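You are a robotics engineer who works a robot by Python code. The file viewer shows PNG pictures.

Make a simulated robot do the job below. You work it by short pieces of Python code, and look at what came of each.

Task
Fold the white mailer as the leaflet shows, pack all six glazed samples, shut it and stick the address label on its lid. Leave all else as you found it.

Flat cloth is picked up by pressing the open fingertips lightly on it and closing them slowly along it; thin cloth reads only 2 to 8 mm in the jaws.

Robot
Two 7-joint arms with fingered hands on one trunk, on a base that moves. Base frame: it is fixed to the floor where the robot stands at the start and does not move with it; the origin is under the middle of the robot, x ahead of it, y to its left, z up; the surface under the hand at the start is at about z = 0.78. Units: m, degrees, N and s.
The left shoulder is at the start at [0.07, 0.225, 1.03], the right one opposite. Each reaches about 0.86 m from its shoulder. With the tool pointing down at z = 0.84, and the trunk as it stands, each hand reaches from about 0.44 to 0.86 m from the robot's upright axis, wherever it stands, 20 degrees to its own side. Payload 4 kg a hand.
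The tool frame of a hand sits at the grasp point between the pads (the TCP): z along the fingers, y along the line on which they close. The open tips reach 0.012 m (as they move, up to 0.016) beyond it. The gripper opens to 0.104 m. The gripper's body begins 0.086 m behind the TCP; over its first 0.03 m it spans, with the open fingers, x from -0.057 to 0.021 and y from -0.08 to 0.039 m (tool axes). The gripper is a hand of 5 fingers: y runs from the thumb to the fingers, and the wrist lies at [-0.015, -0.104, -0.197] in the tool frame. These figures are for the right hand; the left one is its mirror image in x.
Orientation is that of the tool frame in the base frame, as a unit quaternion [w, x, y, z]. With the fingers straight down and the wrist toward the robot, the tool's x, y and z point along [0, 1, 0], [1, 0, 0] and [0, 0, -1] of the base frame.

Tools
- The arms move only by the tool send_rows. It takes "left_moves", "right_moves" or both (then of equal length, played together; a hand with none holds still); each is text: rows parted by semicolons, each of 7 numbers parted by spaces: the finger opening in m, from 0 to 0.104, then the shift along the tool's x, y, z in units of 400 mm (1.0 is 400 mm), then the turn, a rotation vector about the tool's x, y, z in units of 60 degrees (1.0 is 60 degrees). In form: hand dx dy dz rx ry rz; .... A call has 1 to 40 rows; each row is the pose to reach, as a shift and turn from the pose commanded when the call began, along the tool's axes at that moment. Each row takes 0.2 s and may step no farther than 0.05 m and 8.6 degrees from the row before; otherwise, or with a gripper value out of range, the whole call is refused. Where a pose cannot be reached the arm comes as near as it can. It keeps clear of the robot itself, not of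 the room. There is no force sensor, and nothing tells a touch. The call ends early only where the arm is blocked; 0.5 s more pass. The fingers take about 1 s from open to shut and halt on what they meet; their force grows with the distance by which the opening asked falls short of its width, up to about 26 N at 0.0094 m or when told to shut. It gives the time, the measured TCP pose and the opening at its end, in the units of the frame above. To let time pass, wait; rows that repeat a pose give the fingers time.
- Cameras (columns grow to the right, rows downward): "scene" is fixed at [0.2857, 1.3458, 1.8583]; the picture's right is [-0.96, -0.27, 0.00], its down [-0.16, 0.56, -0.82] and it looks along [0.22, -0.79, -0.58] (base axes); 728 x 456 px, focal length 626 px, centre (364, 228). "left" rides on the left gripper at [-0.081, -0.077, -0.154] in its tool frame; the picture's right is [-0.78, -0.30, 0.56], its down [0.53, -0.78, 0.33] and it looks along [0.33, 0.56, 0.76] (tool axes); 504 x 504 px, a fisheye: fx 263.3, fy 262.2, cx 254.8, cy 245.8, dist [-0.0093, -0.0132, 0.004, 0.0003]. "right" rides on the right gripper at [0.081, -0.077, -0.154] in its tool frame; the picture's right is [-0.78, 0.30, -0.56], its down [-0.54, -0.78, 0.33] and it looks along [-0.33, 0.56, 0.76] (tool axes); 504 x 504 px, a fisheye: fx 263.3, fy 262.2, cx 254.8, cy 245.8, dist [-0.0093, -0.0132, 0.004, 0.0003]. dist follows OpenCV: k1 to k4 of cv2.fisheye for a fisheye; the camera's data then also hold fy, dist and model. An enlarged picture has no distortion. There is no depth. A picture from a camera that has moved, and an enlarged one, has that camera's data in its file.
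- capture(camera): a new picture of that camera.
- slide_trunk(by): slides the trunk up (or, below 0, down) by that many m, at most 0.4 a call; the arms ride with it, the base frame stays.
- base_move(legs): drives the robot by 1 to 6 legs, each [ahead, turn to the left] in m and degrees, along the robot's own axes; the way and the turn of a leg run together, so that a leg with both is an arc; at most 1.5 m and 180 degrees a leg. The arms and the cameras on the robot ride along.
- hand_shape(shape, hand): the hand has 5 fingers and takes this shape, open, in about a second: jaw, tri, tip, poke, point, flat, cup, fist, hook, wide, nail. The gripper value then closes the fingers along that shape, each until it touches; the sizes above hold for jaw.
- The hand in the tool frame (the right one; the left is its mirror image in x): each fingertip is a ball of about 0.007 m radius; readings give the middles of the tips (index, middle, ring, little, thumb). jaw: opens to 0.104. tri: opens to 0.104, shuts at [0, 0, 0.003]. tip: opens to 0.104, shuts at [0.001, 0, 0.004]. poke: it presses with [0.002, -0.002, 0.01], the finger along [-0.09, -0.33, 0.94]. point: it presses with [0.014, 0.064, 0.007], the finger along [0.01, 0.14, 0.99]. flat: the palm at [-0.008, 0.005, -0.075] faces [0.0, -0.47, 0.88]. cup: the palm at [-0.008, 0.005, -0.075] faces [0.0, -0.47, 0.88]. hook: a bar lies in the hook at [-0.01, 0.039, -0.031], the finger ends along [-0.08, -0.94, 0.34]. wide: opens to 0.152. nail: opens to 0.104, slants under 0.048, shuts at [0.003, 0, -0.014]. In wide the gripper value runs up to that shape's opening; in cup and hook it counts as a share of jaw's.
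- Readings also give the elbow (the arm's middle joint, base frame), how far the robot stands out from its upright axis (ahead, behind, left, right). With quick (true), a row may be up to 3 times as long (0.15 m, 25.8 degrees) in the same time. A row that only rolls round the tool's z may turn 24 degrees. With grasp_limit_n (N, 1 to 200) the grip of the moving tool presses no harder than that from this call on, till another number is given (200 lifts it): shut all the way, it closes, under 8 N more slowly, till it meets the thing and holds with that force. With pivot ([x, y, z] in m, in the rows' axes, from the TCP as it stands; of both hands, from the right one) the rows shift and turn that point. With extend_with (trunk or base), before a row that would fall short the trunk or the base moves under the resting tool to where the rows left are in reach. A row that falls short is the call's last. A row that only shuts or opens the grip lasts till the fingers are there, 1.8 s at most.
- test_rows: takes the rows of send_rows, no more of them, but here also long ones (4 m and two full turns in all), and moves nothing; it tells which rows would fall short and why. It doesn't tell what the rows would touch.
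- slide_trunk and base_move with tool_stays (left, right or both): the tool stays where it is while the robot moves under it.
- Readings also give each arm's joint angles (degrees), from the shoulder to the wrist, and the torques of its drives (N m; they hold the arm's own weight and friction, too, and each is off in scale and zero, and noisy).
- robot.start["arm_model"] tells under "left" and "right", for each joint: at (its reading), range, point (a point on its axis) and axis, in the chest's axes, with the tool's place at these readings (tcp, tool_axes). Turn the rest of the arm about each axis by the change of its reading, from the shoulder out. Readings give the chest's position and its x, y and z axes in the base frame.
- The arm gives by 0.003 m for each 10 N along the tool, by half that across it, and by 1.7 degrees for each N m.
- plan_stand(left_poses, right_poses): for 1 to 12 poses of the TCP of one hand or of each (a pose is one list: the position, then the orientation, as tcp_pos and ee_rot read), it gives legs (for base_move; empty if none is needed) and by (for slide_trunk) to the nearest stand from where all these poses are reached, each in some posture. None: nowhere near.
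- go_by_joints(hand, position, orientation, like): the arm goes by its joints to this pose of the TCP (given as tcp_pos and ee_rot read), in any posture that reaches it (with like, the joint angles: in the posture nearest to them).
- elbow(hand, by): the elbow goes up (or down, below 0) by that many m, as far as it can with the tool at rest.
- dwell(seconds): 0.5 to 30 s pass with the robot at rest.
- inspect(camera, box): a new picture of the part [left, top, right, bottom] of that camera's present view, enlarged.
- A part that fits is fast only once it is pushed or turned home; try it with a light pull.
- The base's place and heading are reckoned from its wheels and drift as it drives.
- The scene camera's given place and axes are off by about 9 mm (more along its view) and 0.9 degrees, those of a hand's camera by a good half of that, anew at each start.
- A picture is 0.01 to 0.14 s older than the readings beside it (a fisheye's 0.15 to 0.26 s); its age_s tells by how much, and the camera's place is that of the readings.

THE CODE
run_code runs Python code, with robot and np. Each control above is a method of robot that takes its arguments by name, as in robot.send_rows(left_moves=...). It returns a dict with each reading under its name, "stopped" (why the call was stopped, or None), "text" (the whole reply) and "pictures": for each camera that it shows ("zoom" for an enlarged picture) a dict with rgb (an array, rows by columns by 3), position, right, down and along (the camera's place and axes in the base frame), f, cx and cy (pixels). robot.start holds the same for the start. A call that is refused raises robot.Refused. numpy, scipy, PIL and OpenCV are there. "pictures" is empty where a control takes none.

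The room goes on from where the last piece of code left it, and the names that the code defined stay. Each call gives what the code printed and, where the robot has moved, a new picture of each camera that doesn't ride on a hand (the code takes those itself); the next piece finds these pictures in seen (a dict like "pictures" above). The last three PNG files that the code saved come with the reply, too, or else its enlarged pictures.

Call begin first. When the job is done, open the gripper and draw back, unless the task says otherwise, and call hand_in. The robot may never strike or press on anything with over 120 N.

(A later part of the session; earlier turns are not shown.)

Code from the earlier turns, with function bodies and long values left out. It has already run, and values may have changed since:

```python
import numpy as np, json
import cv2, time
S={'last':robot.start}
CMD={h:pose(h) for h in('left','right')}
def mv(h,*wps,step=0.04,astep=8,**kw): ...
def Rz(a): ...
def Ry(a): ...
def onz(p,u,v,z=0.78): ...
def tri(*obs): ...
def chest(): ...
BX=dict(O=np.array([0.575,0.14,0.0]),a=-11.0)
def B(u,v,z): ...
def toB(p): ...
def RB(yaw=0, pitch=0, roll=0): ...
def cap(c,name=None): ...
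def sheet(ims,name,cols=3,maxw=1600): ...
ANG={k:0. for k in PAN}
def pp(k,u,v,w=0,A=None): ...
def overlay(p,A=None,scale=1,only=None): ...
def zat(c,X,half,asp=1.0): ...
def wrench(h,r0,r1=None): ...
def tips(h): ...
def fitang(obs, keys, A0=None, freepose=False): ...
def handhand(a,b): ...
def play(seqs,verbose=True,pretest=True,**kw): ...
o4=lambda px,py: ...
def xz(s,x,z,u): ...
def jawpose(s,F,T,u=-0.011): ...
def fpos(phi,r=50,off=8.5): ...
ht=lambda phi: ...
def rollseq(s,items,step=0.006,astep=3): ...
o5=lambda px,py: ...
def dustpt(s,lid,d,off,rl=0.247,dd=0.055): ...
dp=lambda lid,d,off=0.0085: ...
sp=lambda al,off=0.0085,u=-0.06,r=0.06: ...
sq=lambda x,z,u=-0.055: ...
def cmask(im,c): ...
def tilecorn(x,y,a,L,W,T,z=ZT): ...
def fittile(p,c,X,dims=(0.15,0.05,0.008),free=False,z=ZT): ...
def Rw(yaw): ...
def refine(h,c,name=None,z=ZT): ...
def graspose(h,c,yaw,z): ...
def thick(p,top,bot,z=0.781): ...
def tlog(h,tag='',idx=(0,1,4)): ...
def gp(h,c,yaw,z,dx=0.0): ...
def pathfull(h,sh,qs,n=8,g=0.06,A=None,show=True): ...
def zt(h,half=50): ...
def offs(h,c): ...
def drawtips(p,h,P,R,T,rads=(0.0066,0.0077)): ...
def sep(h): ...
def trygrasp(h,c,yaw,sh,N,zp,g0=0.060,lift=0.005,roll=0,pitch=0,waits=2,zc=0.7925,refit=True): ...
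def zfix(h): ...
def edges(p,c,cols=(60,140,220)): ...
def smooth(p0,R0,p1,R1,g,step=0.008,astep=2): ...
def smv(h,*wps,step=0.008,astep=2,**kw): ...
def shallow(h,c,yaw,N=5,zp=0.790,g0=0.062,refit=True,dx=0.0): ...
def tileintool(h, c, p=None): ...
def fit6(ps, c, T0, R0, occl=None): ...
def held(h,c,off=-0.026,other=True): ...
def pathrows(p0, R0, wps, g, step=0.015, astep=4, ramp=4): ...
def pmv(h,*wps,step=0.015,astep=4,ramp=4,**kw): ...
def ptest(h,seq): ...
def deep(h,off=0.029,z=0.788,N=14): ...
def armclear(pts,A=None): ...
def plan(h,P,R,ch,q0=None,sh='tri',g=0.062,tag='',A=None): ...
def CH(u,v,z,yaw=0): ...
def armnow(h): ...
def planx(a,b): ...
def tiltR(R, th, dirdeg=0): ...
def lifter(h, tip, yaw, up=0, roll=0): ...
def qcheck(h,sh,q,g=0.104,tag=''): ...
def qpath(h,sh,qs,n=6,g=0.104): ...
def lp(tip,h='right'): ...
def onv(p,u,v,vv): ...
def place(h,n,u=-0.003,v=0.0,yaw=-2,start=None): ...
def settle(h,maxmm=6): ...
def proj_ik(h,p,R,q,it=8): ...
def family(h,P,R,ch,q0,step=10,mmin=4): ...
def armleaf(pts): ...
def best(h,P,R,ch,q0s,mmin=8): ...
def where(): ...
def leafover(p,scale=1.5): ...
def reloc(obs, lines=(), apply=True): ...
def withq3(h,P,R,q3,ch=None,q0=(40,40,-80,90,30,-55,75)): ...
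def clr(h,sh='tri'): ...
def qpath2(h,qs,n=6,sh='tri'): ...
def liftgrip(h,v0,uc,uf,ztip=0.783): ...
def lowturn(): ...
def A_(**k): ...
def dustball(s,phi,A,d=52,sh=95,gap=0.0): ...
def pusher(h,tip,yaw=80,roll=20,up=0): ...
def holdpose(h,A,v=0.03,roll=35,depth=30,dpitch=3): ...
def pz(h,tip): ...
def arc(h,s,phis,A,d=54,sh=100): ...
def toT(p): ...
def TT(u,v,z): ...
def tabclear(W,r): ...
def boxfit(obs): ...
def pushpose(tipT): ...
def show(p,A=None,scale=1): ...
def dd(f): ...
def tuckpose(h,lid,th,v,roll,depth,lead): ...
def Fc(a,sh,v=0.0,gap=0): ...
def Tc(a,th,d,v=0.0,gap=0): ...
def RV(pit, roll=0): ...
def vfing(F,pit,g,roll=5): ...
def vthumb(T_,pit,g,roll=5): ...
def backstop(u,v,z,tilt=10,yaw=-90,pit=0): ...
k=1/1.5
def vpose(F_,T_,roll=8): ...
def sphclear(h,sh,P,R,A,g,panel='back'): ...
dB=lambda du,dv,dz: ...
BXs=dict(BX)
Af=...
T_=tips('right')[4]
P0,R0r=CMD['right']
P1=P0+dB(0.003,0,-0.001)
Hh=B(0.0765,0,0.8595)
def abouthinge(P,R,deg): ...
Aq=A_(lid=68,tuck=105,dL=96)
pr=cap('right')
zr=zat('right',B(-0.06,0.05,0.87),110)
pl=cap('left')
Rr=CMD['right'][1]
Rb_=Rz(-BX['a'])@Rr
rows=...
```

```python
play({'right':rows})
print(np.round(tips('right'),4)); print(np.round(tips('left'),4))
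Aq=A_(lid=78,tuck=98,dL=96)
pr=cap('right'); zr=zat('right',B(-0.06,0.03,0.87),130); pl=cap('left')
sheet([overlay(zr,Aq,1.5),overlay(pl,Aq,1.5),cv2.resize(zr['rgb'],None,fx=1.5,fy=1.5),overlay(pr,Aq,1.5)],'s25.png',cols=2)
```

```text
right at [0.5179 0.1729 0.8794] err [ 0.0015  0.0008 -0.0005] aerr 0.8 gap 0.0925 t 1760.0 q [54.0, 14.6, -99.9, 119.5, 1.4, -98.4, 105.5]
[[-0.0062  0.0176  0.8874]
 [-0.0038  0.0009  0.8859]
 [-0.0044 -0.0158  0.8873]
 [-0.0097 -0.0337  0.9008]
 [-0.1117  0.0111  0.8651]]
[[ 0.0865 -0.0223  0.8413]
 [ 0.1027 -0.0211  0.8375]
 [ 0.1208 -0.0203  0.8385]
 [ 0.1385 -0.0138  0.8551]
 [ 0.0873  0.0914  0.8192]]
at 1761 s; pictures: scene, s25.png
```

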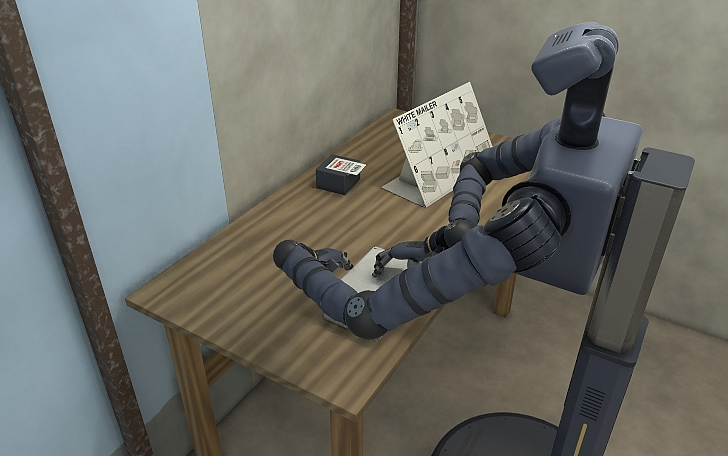

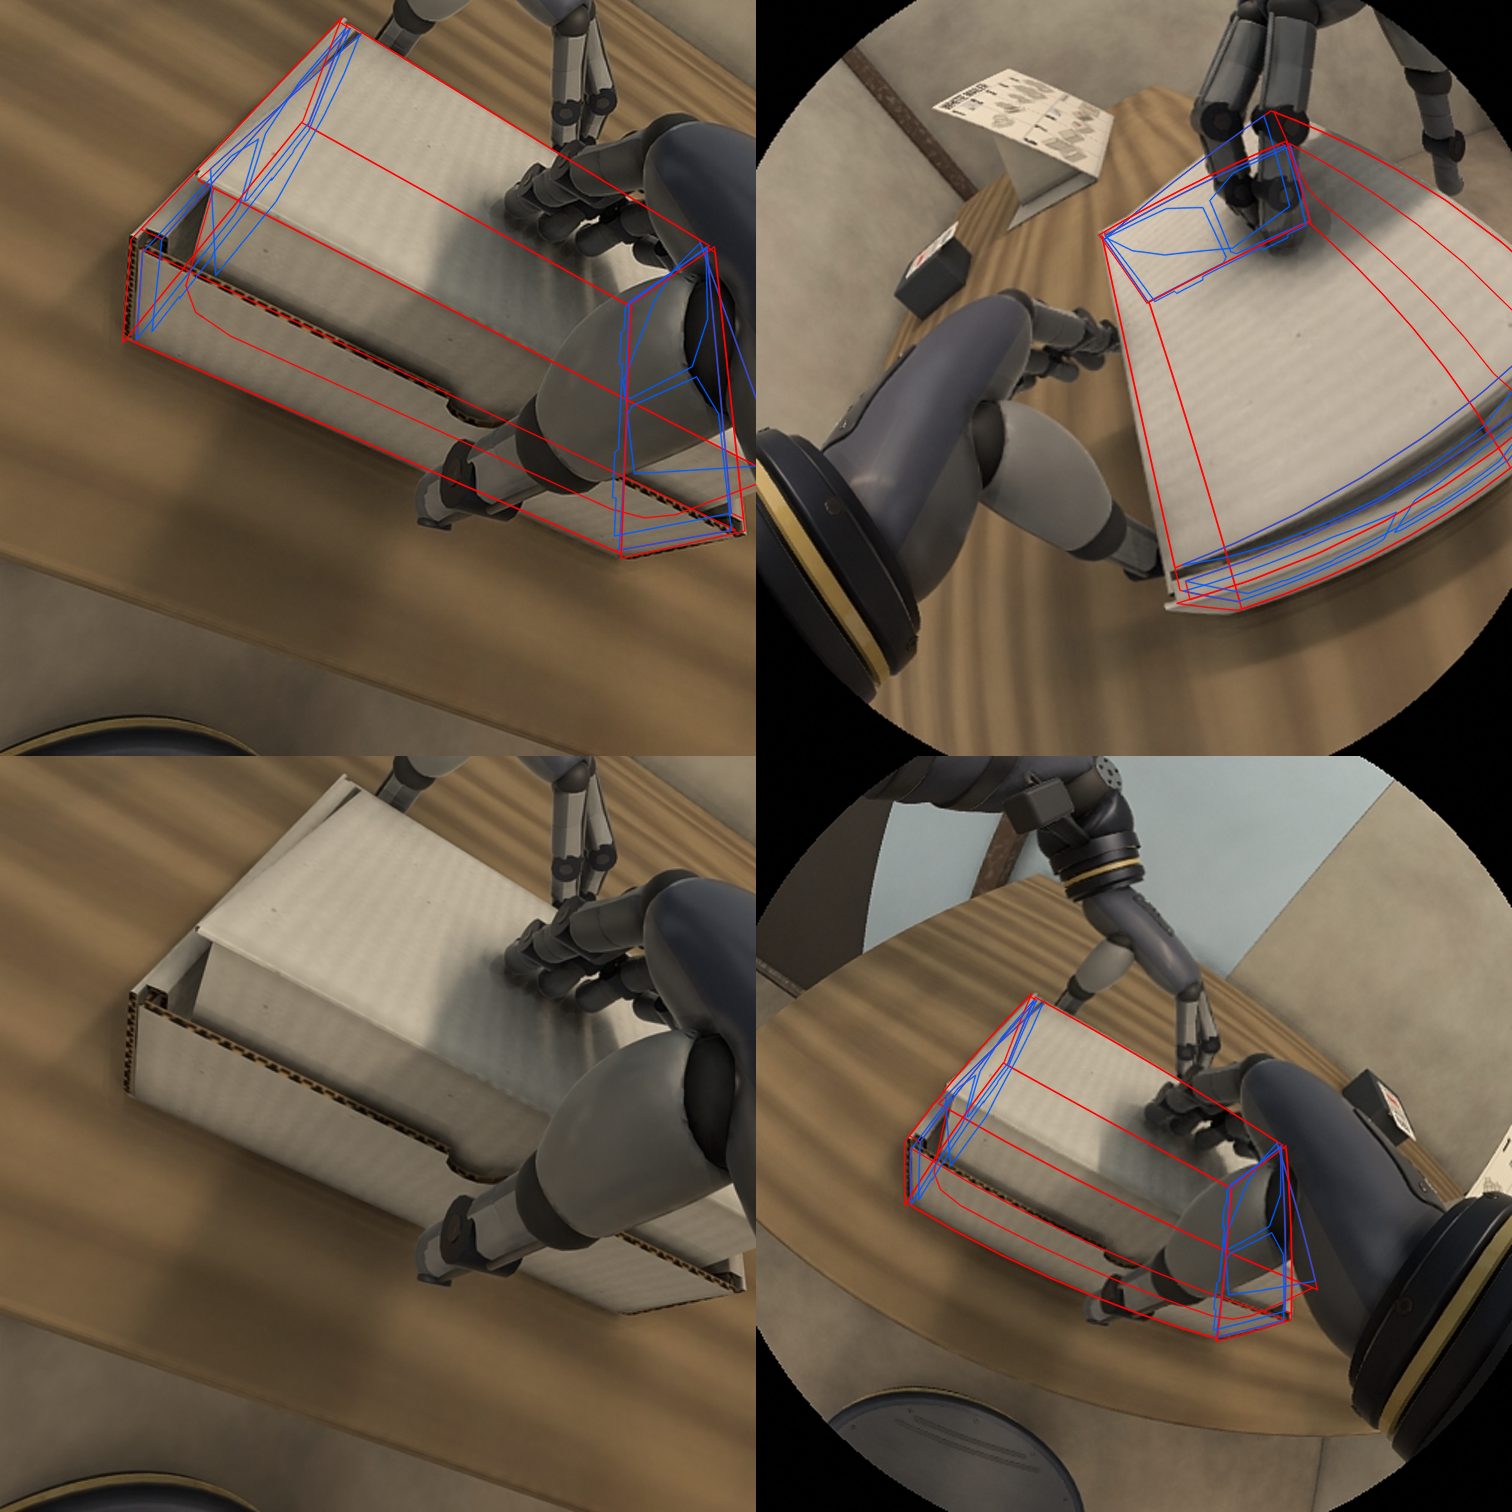

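```python
r0=dict(S['last'])
pmv('right',*[vfing(Fc(a,89,0.01),11,0.092,8) for a in (82,86,90)],step=0.003)
print(np.round(tips('right'),4), wrench('right',r0))
Aq=A_(lid=90,tuck=90,dL=96)
pr=cap('right'); zr=zat('right',B(-0.04,0.03,0.86),130); pl=cap('left')
sheet([overlay(zr,Aq,1.5),overlay(pl,Aq,1.5),cv2.resize(zr['rgb'],None,fx=1.5,fy=1.5),cv2.resize(pl['rgb'],None,fx=1.5,fy=1.5)],'s26.png',cols=2)
```

```text
right at [0.5127 0.1736 0.8619] err [0.0008 0.0002 0.0001] aerr 0.4 gap 0.0926 t 1765.7 q [52.6, 14.2, -101.9, 117.7, -0.2, -97.4, 106.8]
[[-0.0122  0.0168  0.8692]
 [-0.0129 -0.0002  0.8668]
 [-0.0109 -0.0167  0.8683]
 [-0.0148 -0.0344  0.8832]
 [-0.117   0.0103  0.8479]] [-1.0689 -2.5178  0.6596]
at 1767 s; pictures: scene, s26.png
```

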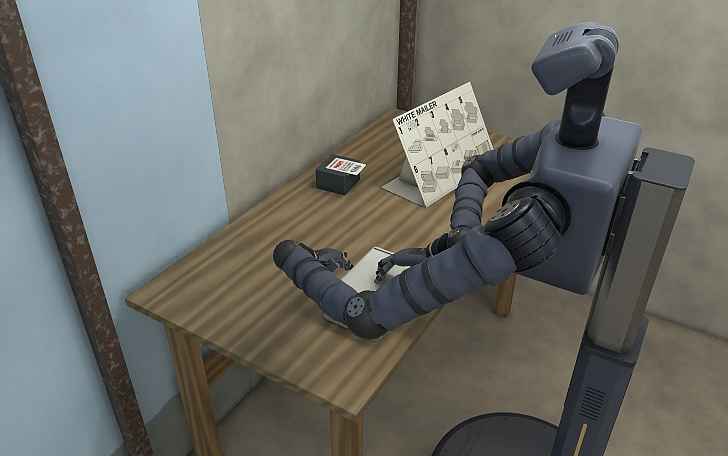

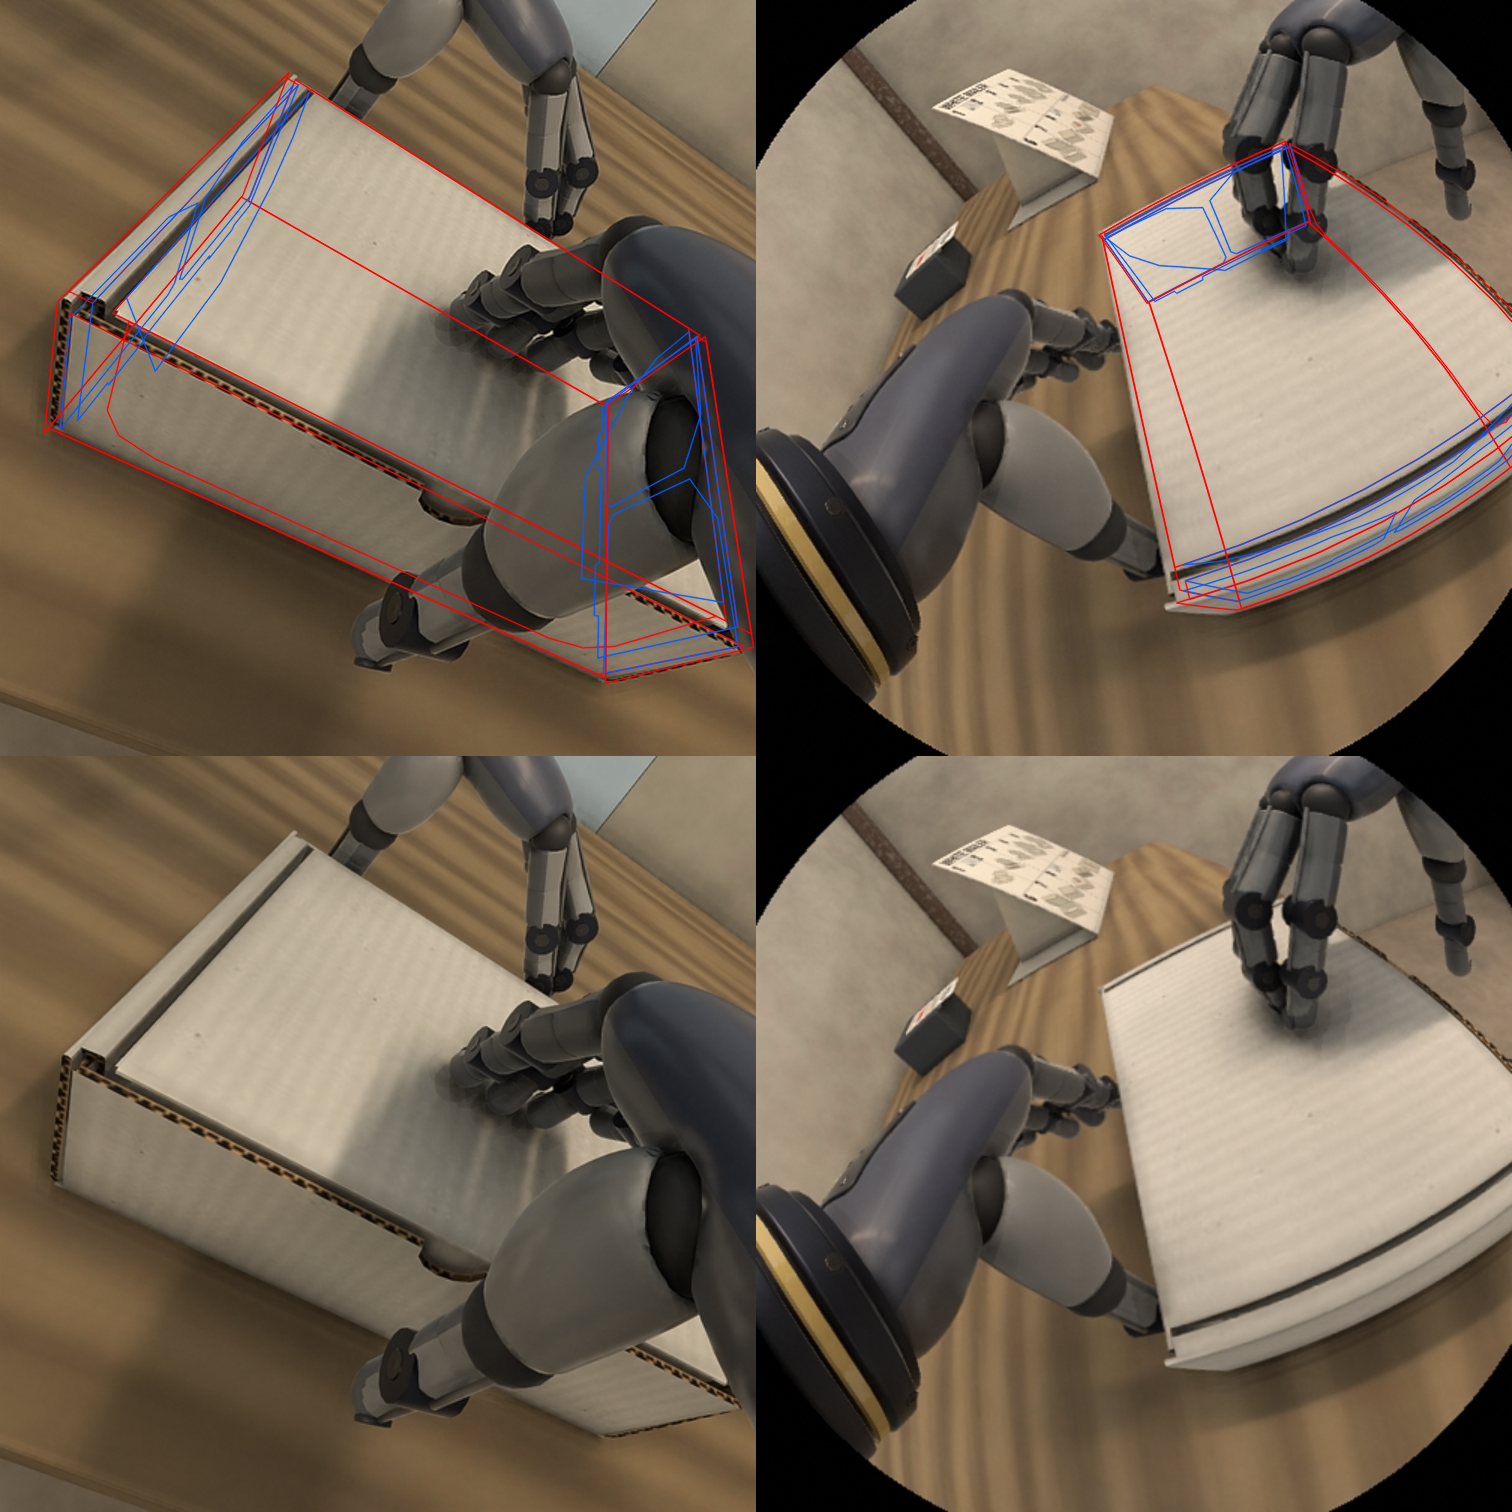

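```python
r0=dict(S['last'])
P0,R0r=CMD['right']
for dz in (0.0012,0.0025):
    mv('right',(P0-np.array([0,0,dz]),R0r),verbose=False)
    print(np.round(tips('right')[:3,2],4), np.round(wrench('right',r0),1))
zr0=zat('right',B(-0.07,0.10,0.86),40)
robot.dwell(seconds=2.0)
pmv('right',(P0+np.array([0,0,0.012]),R0r),step=0.003)
robot.dwell(seconds=1.0)
zr1=zat('right',B(-0.07,0.10,0.86),40)
zr=zat('right',B(-0.04,0.03,0.86),130); pl=cap('left')
sheet([overlay(zr0,Aq,1.5),overlay(zr1,Aq,1.5),cv2.resize(zr['rgb'],None,fx=1.5,fy=1.5),cv2.resize(pl['rgb'],None,fx=1.5,fy=1.5)],'s27.png',cols=2)
```

```text
[0.8672 0.8653 0.8663] [-0.7  0.5 -0.7]
[0.867  0.8651 0.8661] [ 0.8  2.5 -1.1]
right at [0.5116 0.1737 0.8732] err [-0.0003  0.0003 -0.0006] aerr 0.3 gap 0.0937 t 1775.6 q [53.1, 14.4, -100.5, 119.3, 0.8, -98.6, 105.7]
at 1778 s; pictures: scene, s27.png
```

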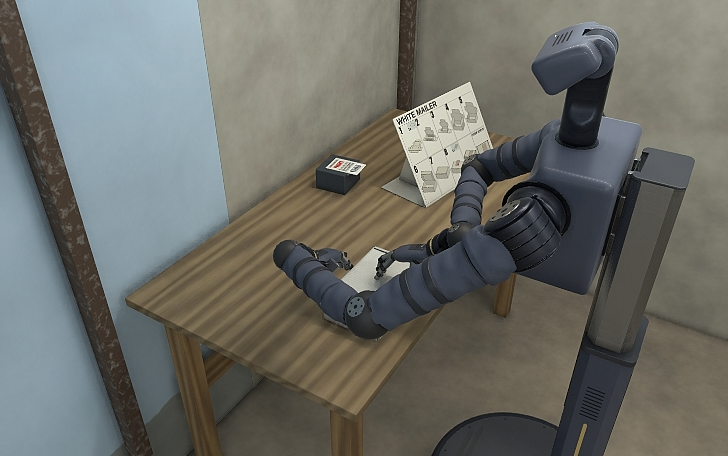

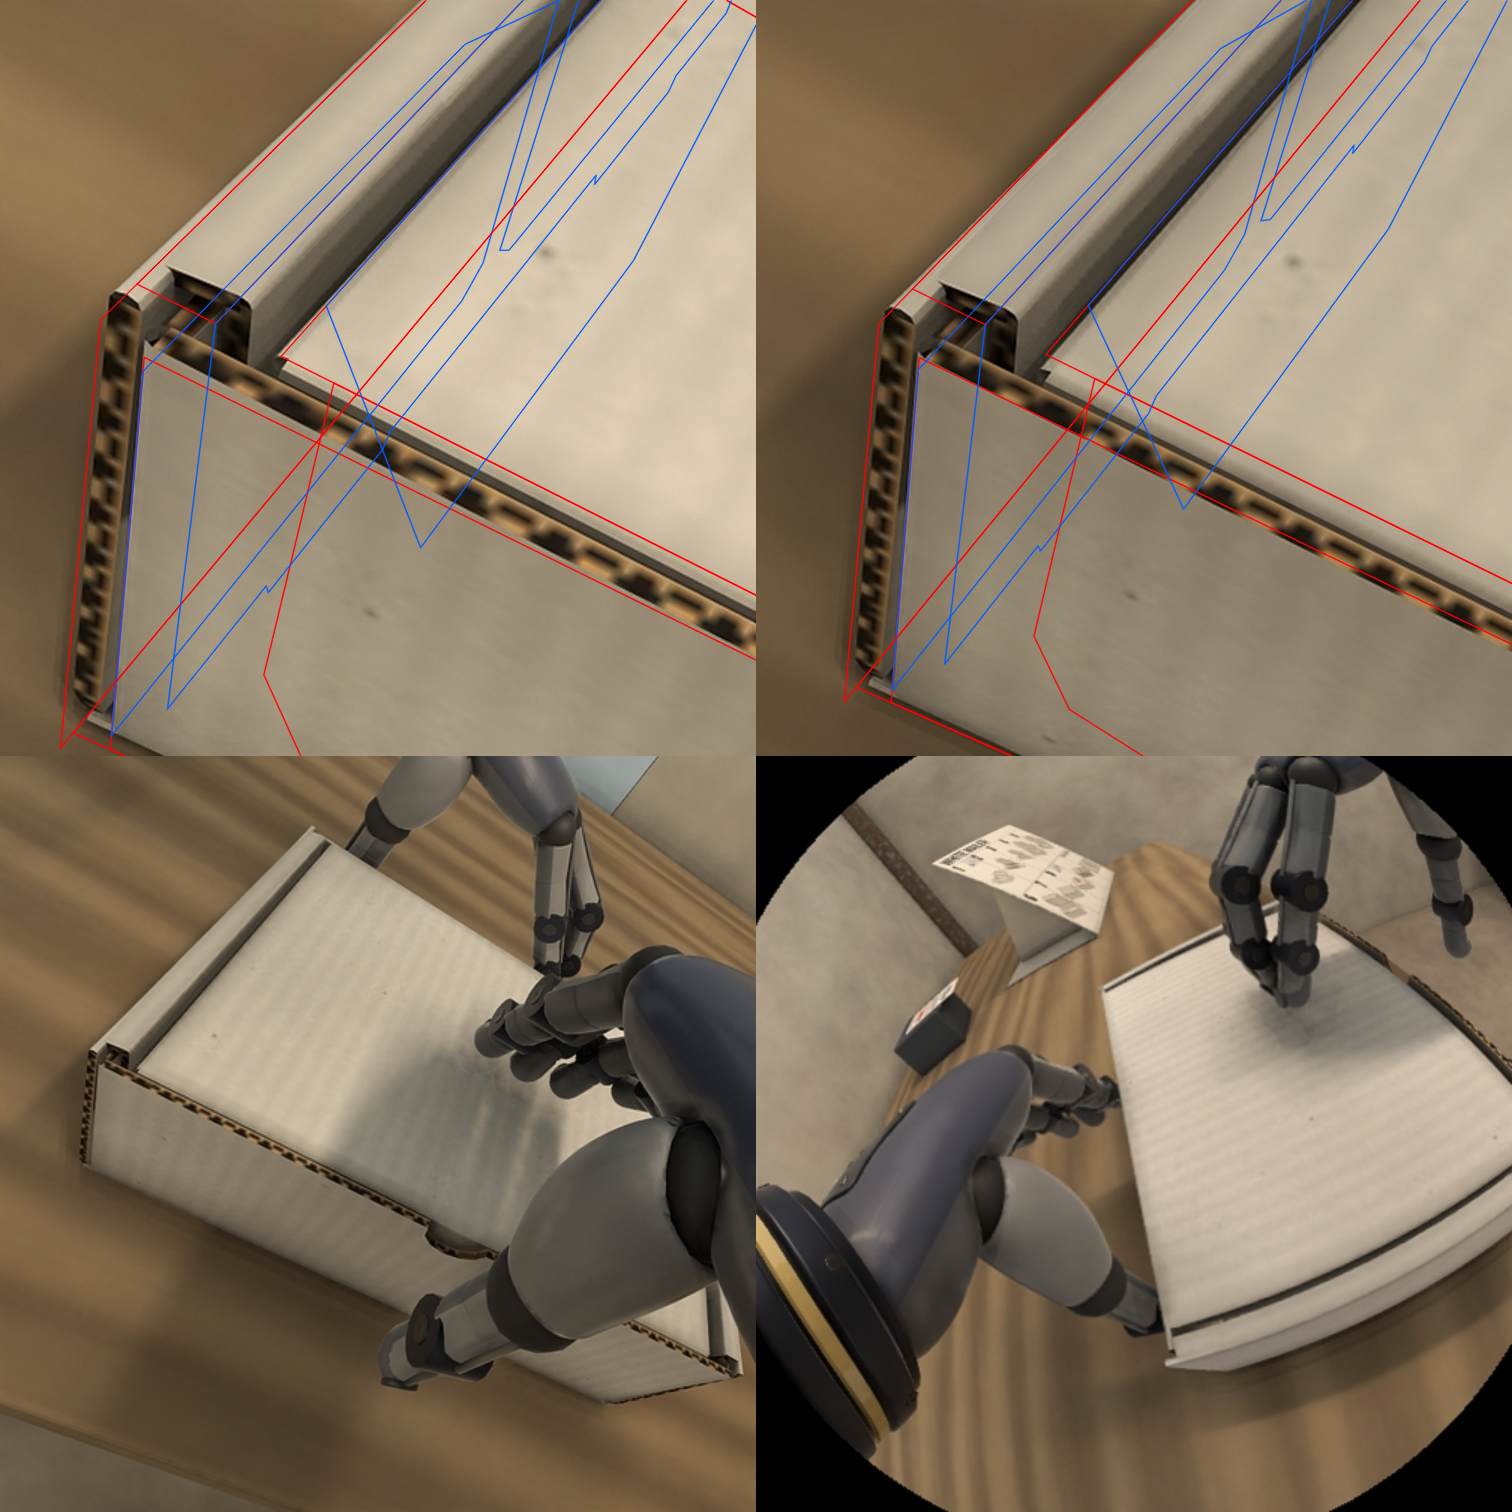

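```python
ANG.update(lid=91,tuck=90,dL=96,dR=98)
P0,R0r=CMD['right']
pmv('right',(P0+np.array([0,0,0.05]),R0r),(B(-0.03,-0.20,0.98),RB(35,-15)),step=0.02,astep=5)
pmv('left',backstop(0.125,0.035,0.836,10,-89,12),backstop(0.135,0.08,0.94,10,-88,12),(B(0.05,0.24,0.98),RB(-45,-15)),step=0.02,astep=5)
clr('right','jaw'); clr('left','jaw')
pr=cap('right'); pl=cap('left'); zs=zat('scene',B(0.0,0,0.83),55)
zr=zat('right',B(0,0,0.84),110); zl=zat('left',B(0,0,0.84),110)
sheet([zs['rgb'],zl['rgb'],zr['rgb'],pr['rgb']],'s28.png',cols=2)
```

```text
right at [ 0.4852 -0.0367  0.9799] err [-0.0005  0.0007 -0.0001] aerr 0.3 gap 0.0937 t 1783.9 q [77.1, 55.6, -85.1, 127.2, 66.9, -72.0, 39.5]
left at [0.688  0.3645 0.9767] err [-0.0003  0.0033 -0.0033] aerr 0.3 gap 0.0996 t 1788.8 q [54.4, 59.3, -52.4, 103.7, 77.6, -77.8, -8.4]
   at [-0.031 -0.198  0.979] q [ 77  56 -85 127  67 -72  40] arm 355 hand 312 chest z 1.245
   at [0.049 0.243 0.977] q [ 54  59 -52 104  78 -78  -8] arm 789 hand 699 chest z 1.245
at 1789 s; pictures: scene, s28.png
```

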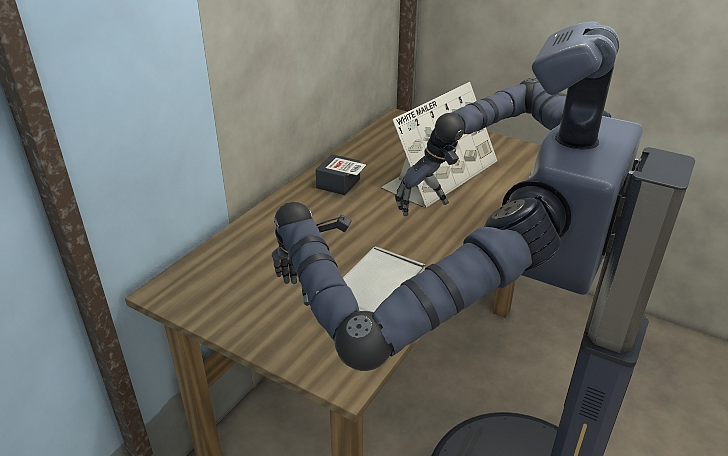

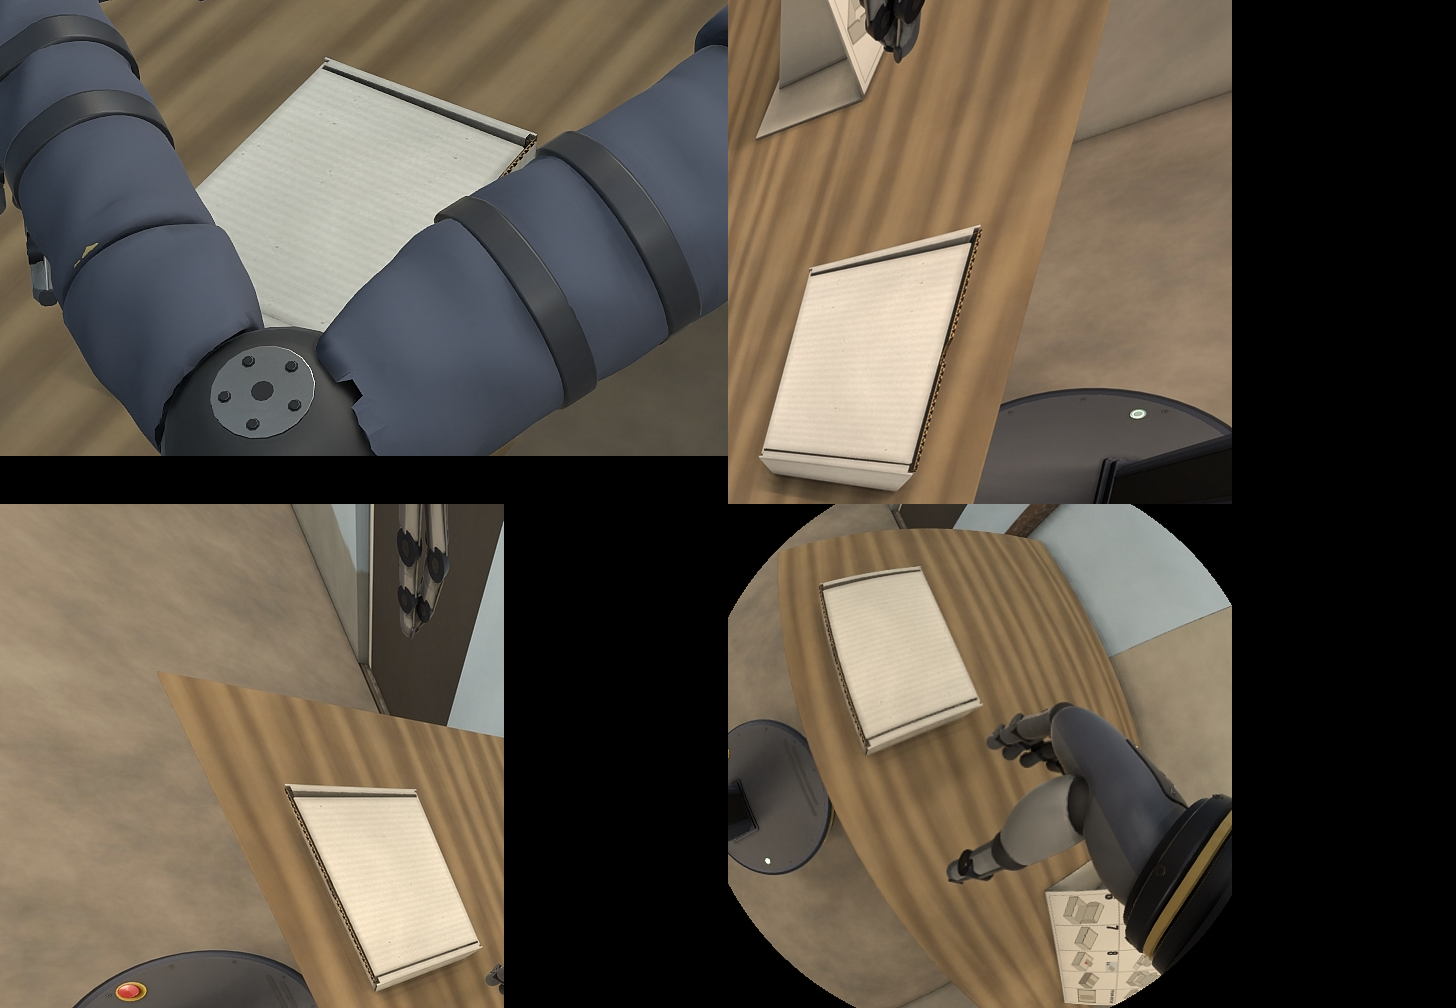

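```python
print(np.round(Rz(-BX['a'])@RB(0,-40),2))
ch=chest(); q=np.array(S['last']['right_joint angles'])
wv=(B(0.06,-0.27,0.98),RB(0,-45))
plan('right',wv[0],wv[1],ch,q,sh='jaw',g=0.104)
pmv('right',wv,step=0.02,astep=5)
clr('right','jaw')
pr=cap('right')
z1=zat('right',TT(0.42,-0.46,0.84),55); z2=zat('right',TT(0.09,-0.74,0.86),75); zs=zat('scene',TT(0.42,-0.46,0.83),40)
sheet([pr['rgb'],z1['rgb'],z2['rgb'],zs['rgb']],'s29.png',cols=2)
```

```text
[[-0.    0.77 -0.64]
 [ 1.   -0.   -0.  ]
 [ 0.   -0.64 -0.77]]
 [ 0.06 -0.27  0.98] [ 87  42 -94  83  94 -89  41] m25 arm(box,leaf) (328, 'sR', 239) handleaf 182 elb [-0.12 -0.48  1.23] {}
right at [ 0.5531 -0.1306  0.9783] err [ 0.0013 -0.0003 -0.0017] aerr 0.2 gap 0.0937 t 1791.6 q [82.1, 41.7, -86.5, 82.2, 89.8, -93.5, 41.1]
   at [ 0.061 -0.27   0.978] q [ 82  42 -86  82  90 -94  41] arm 240 hand 187 chest z 1.243
at 1792 s; pictures: scene, s29.png
```

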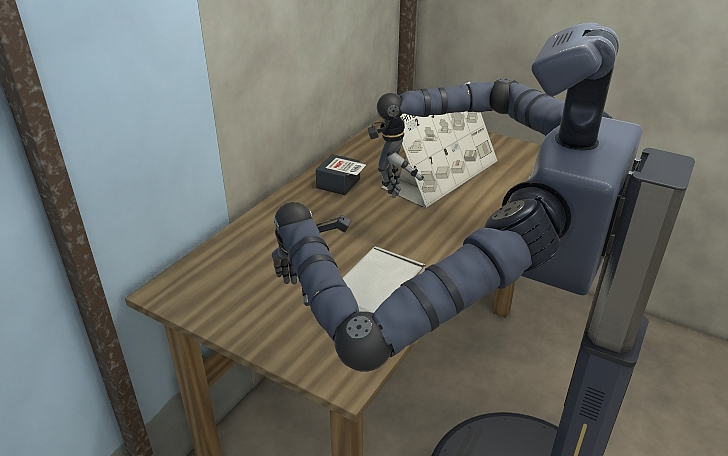

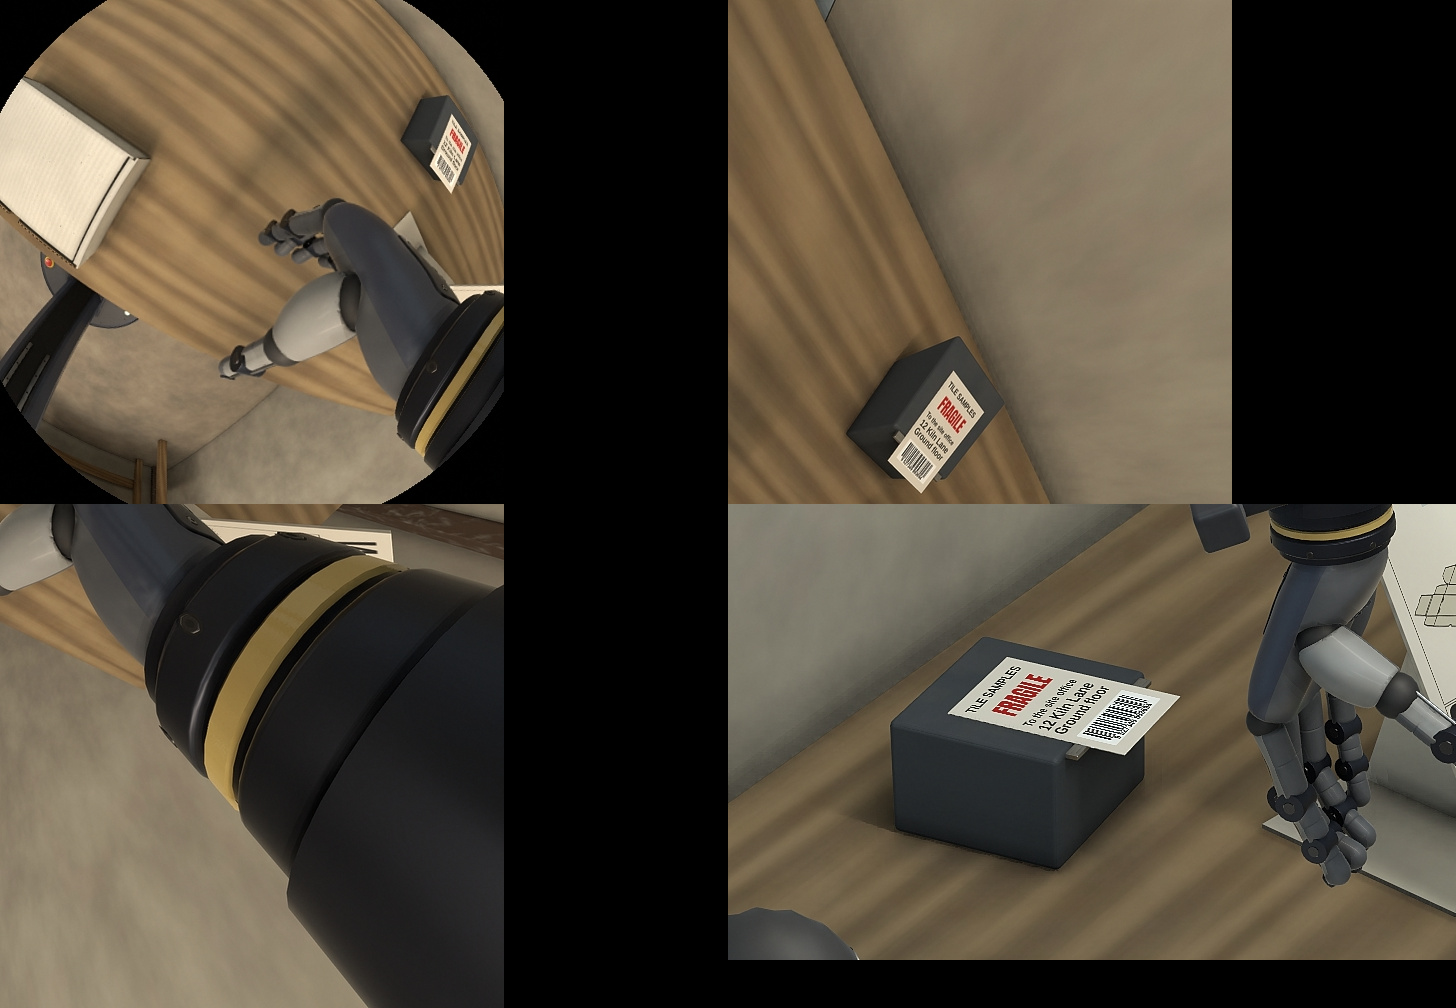

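```python
q=np.array(S['last']['right_joint angles'])
wv=(B(0.12,-0.27,1.0),RB(-10,40))
plan('right',B(0.09,-0.27,0.99),RB(-5,0),ch,q,sh='jaw',g=0.104)
plan('right',wv[0],wv[1],ch,q,sh='jaw',g=0.104)
pmv('right',(B(0.09,-0.27,0.99),RB(-5,0)),wv,step=0.02,astep=6)
clr('right','jaw')
pr=cap('right')
z1=zat('right',TT(0.42,-0.46,0.84),45); z2=zat('right',TT(0.09,-0.74,0.86),75)
sheet([pr['rgb'],z1['rgb'],z2['rgb']],'s30.png',cols=3)
```

```text
[ 0.09 -0.27  0.99] [ 79  57 -87 117  46 -73  72] m26 arm(box,leaf) (316, 'sR', 318) handleaf 183 elb [-0.18 -0.54  1.21] {}
 [ 0.12 -0.27  1.  ] [ 60  56 -88 124 -16 -80  97] m19 arm(box,leaf) (212, 'sR', 326) handleaf 195 elb [-0.2  -0.53  1.14] {}
right at [ 0.6083 -0.1458  1.0002] err [-0.001   0.0016  0.0002] aerr 0.4 gap 0.0937 t 1795.5 q [64.7, 55.9, -94.0, 124.5, -15.0, -80.1, 100.4]
   at [ 0.119 -0.269  1.   ] q [ 65  56 -94 124 -15 -80 100] arm 329 hand 198 chest z 1.243
at 1796 s; pictures: scene, s30.png
```

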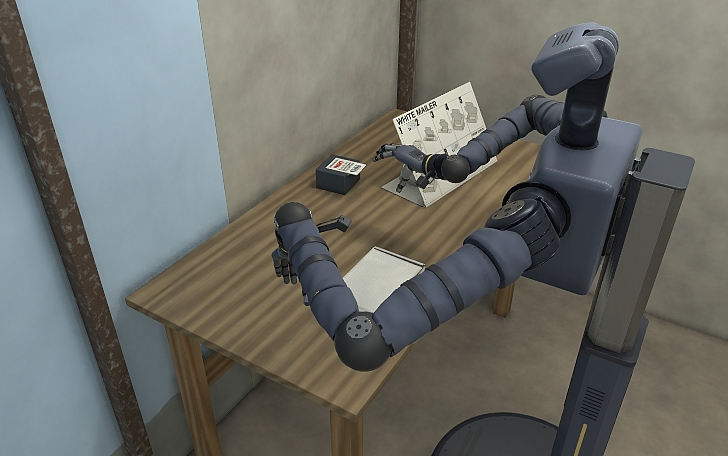

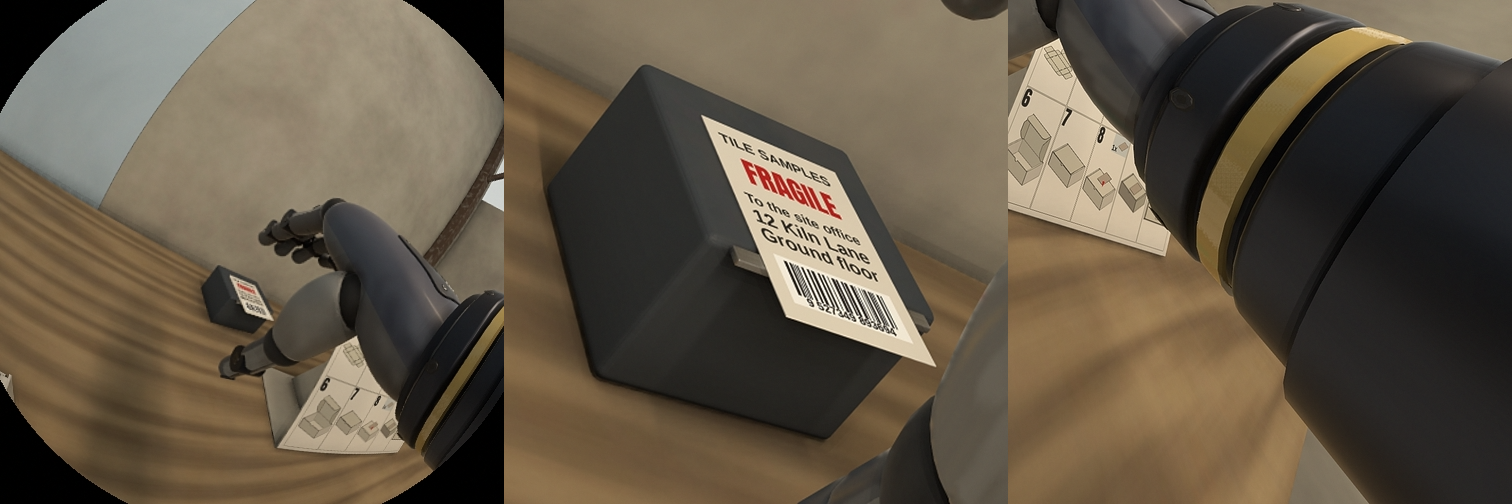

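```python
DA=z1
q=np.array(S['last']['right_joint angles'])
wB=(B(0.24,-0.30,1.02),RB(-45,15)); wC=(B(0.0,-0.36,1.0),RB(-75,25))
q=plan('right',wB[0],wB[1],ch,q,sh='jaw',g=0.104); q=plan('right',wC[0],wC[1],ch,q,sh='jaw',g=0.104)
print(handhand(('right','jaw',wC[0],wC[1],0.104),('left','jaw',*CMD['left'],0.104)))
pmv('right',wB,step=0.02,astep=6); clr('right','jaw')
DB=zat('right',TT(0.42,-0.46,0.84),55); prB=cap('right')
sheet([cv2.resize(DA['rgb'],None,fx=1.5,fy=1.5),cv2.resize(DB['rgb'],None,fx=1.5,fy=1.5)],'s31.png',cols=2)
```

```text
[ 0.24 -0.3   1.02] [ 79  32 -84  82  29 -93  94] m21 arm(box,leaf) (290, 'sR', 272) handleaf 132 elb [-0.09 -0.43  1.19] {}
 [-0.   -0.36  1.  ] [ 109   33 -135  122   67 -112  163] m3 arm(box,leaf) (237, 'sR', 362) handleaf 191 elb [-0.1  -0.43  1.32] {}
('wrist', 'cam', 337)
right at [ 0.7177 -0.2091  1.0191] err [ 0.002   0.0015 -0.0009] aerr 0.1 gap 0.0937 t 1798.1 q [74.9, 31.7, -77.8, 81.8, 24.7, -94.6, 90.9]
   at [ 0.241 -0.298  1.019] q [ 75  32 -78  82  25 -95  91] arm 275 hand 146 chest z 1.247
at 1798 s; pictures: scene, s31.png
```

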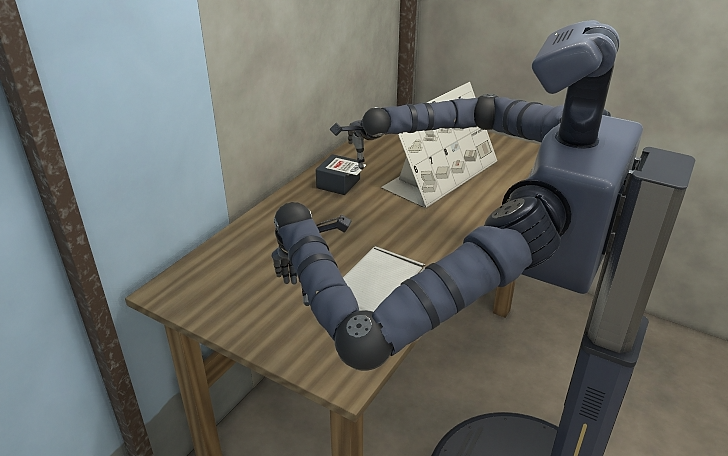

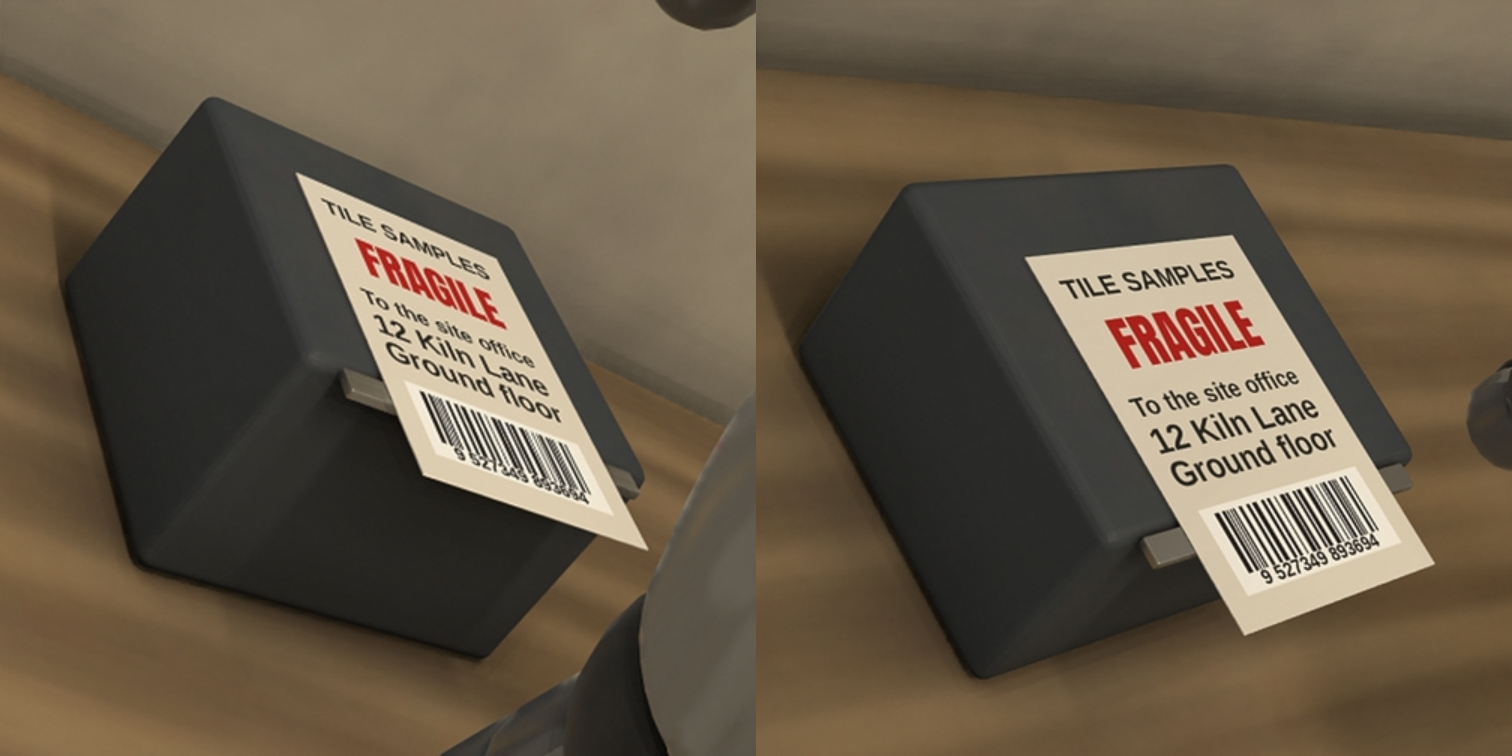

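```python
pa={'TL':(297,173),'TR':(493,246),'BL':(423,474),'BR':(648,549),'tBL':(212,98),'bFL':(140,563),'barL':(343,370)}
pb={'TL':(269,257),'TR':(477,236),'BL':(487,634),'BR':(678,564),'tBL':(151,184),'bFL':(224,677),'barL':(386,537)}
psn={'TL':(220,209),'TR':(278,154),'BL':(399,251),'BR':(452,191)}
for n in pa:
    r=tri((DA,pa[n][0]*k,pa[n][1]*k),(DB,pb[n][0]*k,pb[n][1]*k)); X=r[0] if isinstance(r,tuple) else r
    print(n,np.round(toB(X),4), r[1] if isinstance(r,tuple) else '')
print('bFL on table',toB(onz(DA,140*k,563*k)),toB(onz(DB,224*k,677*k)),toB(onz(zs,330,365)))
print('bFR',toB(onz(DA,485*k,657*k)),'bBL',toB(onz(DA,67*k,290*k)),toB(onz(DB,44*k,357*k)),toB(onz(zs,167,327)))
for zz in (0.848,0.852):
  for n in psn: print(zz,n,toB(onz(DA,pa[n][0]*k,pa[n][1]*k,zz)),toB(onz(DB,pb[n][0]*k,pb[n][1]*k,zz)),toB(onz(zs,*psn[n],zz)))
```

```text
TL [ 0.4338 -0.4148  0.865 ] [0.00020375216339228397, 0.00020375216339229614]
TR [ 0.4369 -0.4821  0.8708] [1.4895784215525834e-05, 1.4895784215669191e-05]
BL [ 0.3241 -0.429   0.8614] [9.596823481559382e-05, 9.596823481575958e-05]
BR [ 0.3314 -0.5031  0.8624] [0.0002919947491201827, 0.0002919947491201909]
tBL [ 0.4576 -0.3922  0.863 ] [0.00024416990690605977, 0.00024416990690583025]
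bFL [ 0.3546 -0.4047  0.7899] [0.0006778871351544938, 0.000677887135154422]
barL [ 0.3539 -0.4138  0.8607] [3.744752995684419e-05, 3.7447529956795586e-05]
bFL on table [ 0.3676 -0.4124  0.78  ] [ 0.3584 -0.4123  0.78  ] [ 0.3867 -0.3895  0.78  ]
bFR [ 0.3821 -0.5327  0.78  ] bBL [ 0.4756 -0.4015  0.78  ] [ 0.4631 -0.3993  0.78  ] [ 0.493  -0.3724  0.78  ]
0.848 TL [ 0.472  -0.4361  0.848 ] [ 0.4466 -0.4296  0.848 ] [ 0.4776 -0.4092  0.848 ]
0.848 TR [ 0.4895 -0.5186  0.848 ] [ 0.4548 -0.5083  0.848 ] [ 0.4877 -0.484   0.848 ]
0.848 BL [ 0.3464 -0.4462  0.848 ] [ 0.329  -0.4413  0.848 ] [ 0.3611 -0.4251  0.848 ]
0.848 BR [ 0.3564 -0.5273  0.848 ] [ 0.3371 -0.5198  0.848 ] [ 0.3738 -0.5024  0.848 ]
0.852 TL [ 0.4631 -0.4311  0.852 ] [ 0.4436 -0.4261  0.852 ] [ 0.4733 -0.4034  0.852 ]
0.852 TR [ 0.4803 -0.5122  0.852 ] [ 0.4516 -0.5037  0.852 ] [ 0.4834 -0.4779  0.852 ]
0.852 BL [ 0.3398 -0.4411  0.852 ] [ 0.3275 -0.4375  0.852 ] [ 0.3572 -0.4193  0.852 ]
0.852 BR [ 0.3496 -0.5208  0.852 ] [ 0.3355 -0.5151  0.852 ] [ 0.3699 -0.4963  0.852 ]
at 1798 s; pictures: none, as the robot has not moved
```

```python
q=np.array(S['last']['right_joint angles'])
best=None
for w in [(B(0.02,-0.36,1.0),RB(-50,30)),(B(0.02,-0.40,1.0),RB(-45,30)),(B(0.04,-0.36,1.0),RB(-55,35))]:
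    plan('right',w[0],w[1],ch,q,sh='jaw',g=0.104)
wC=(B(0.02,-0.38,1.0),RB(-48,30))
ptest('right',pathrows(*CMD['right'],[wC],0.09))
pmv('right',(B(0.1,-0.30,1.02),RB(-45,22)),wC,step=0.02,astep=6); clr('right','jaw')
pr=cap('right')
z2=zat('right',TT(0.085,-0.72,0.84),35); z3=zat('right',TT(0.07,-0.82,0.84),35); z4=zat('right',TT(0.1,-0.70,0.88),80)
sheet([cv2.resize(x['rgb'],None,fx=1.5,fy=1.5) for x in (pr,z4,z2,z3)],'s32.png',cols=2)
```

```text
[ 0.02 -0.36  1.  ] [ 105   41 -137  132   35 -112  147] m3 arm(box,leaf) (234, 'sR', 366) handleaf 171 elb [-0.12 -0.48  1.3 ] {}
 [ 0.02 -0.4   1.  ] [  59   65  -85  135    3 -111  108] m3 arm(box,leaf) (259, 'sR', 361) handleaf 152 elb [-0.24 -0.56  1.17] {}
 [ 0.04 -0.36  1.  ] [ 107   31 -142  125   44 -112  155] m3 arm(box,leaf) (210, 'sR', 358) handleaf 162 elb [-0.1  -0.43  1.32] {}
right at [ 0.4818 -0.2235  0.9976] err [-0.0002  0.0007 -0.0024] aerr 0.2 gap 0.0937 t 1801.7 q [88.8, 55.9, -117.5, 133.3, 17.9, -115.1, 127.5]
   at [ 0.02  -0.379  0.998] q [  89   56 -118  133   18 -115  128] arm 363 hand 171 chest z 1.243
at 1802 s; pictures: scene, s32.png
```

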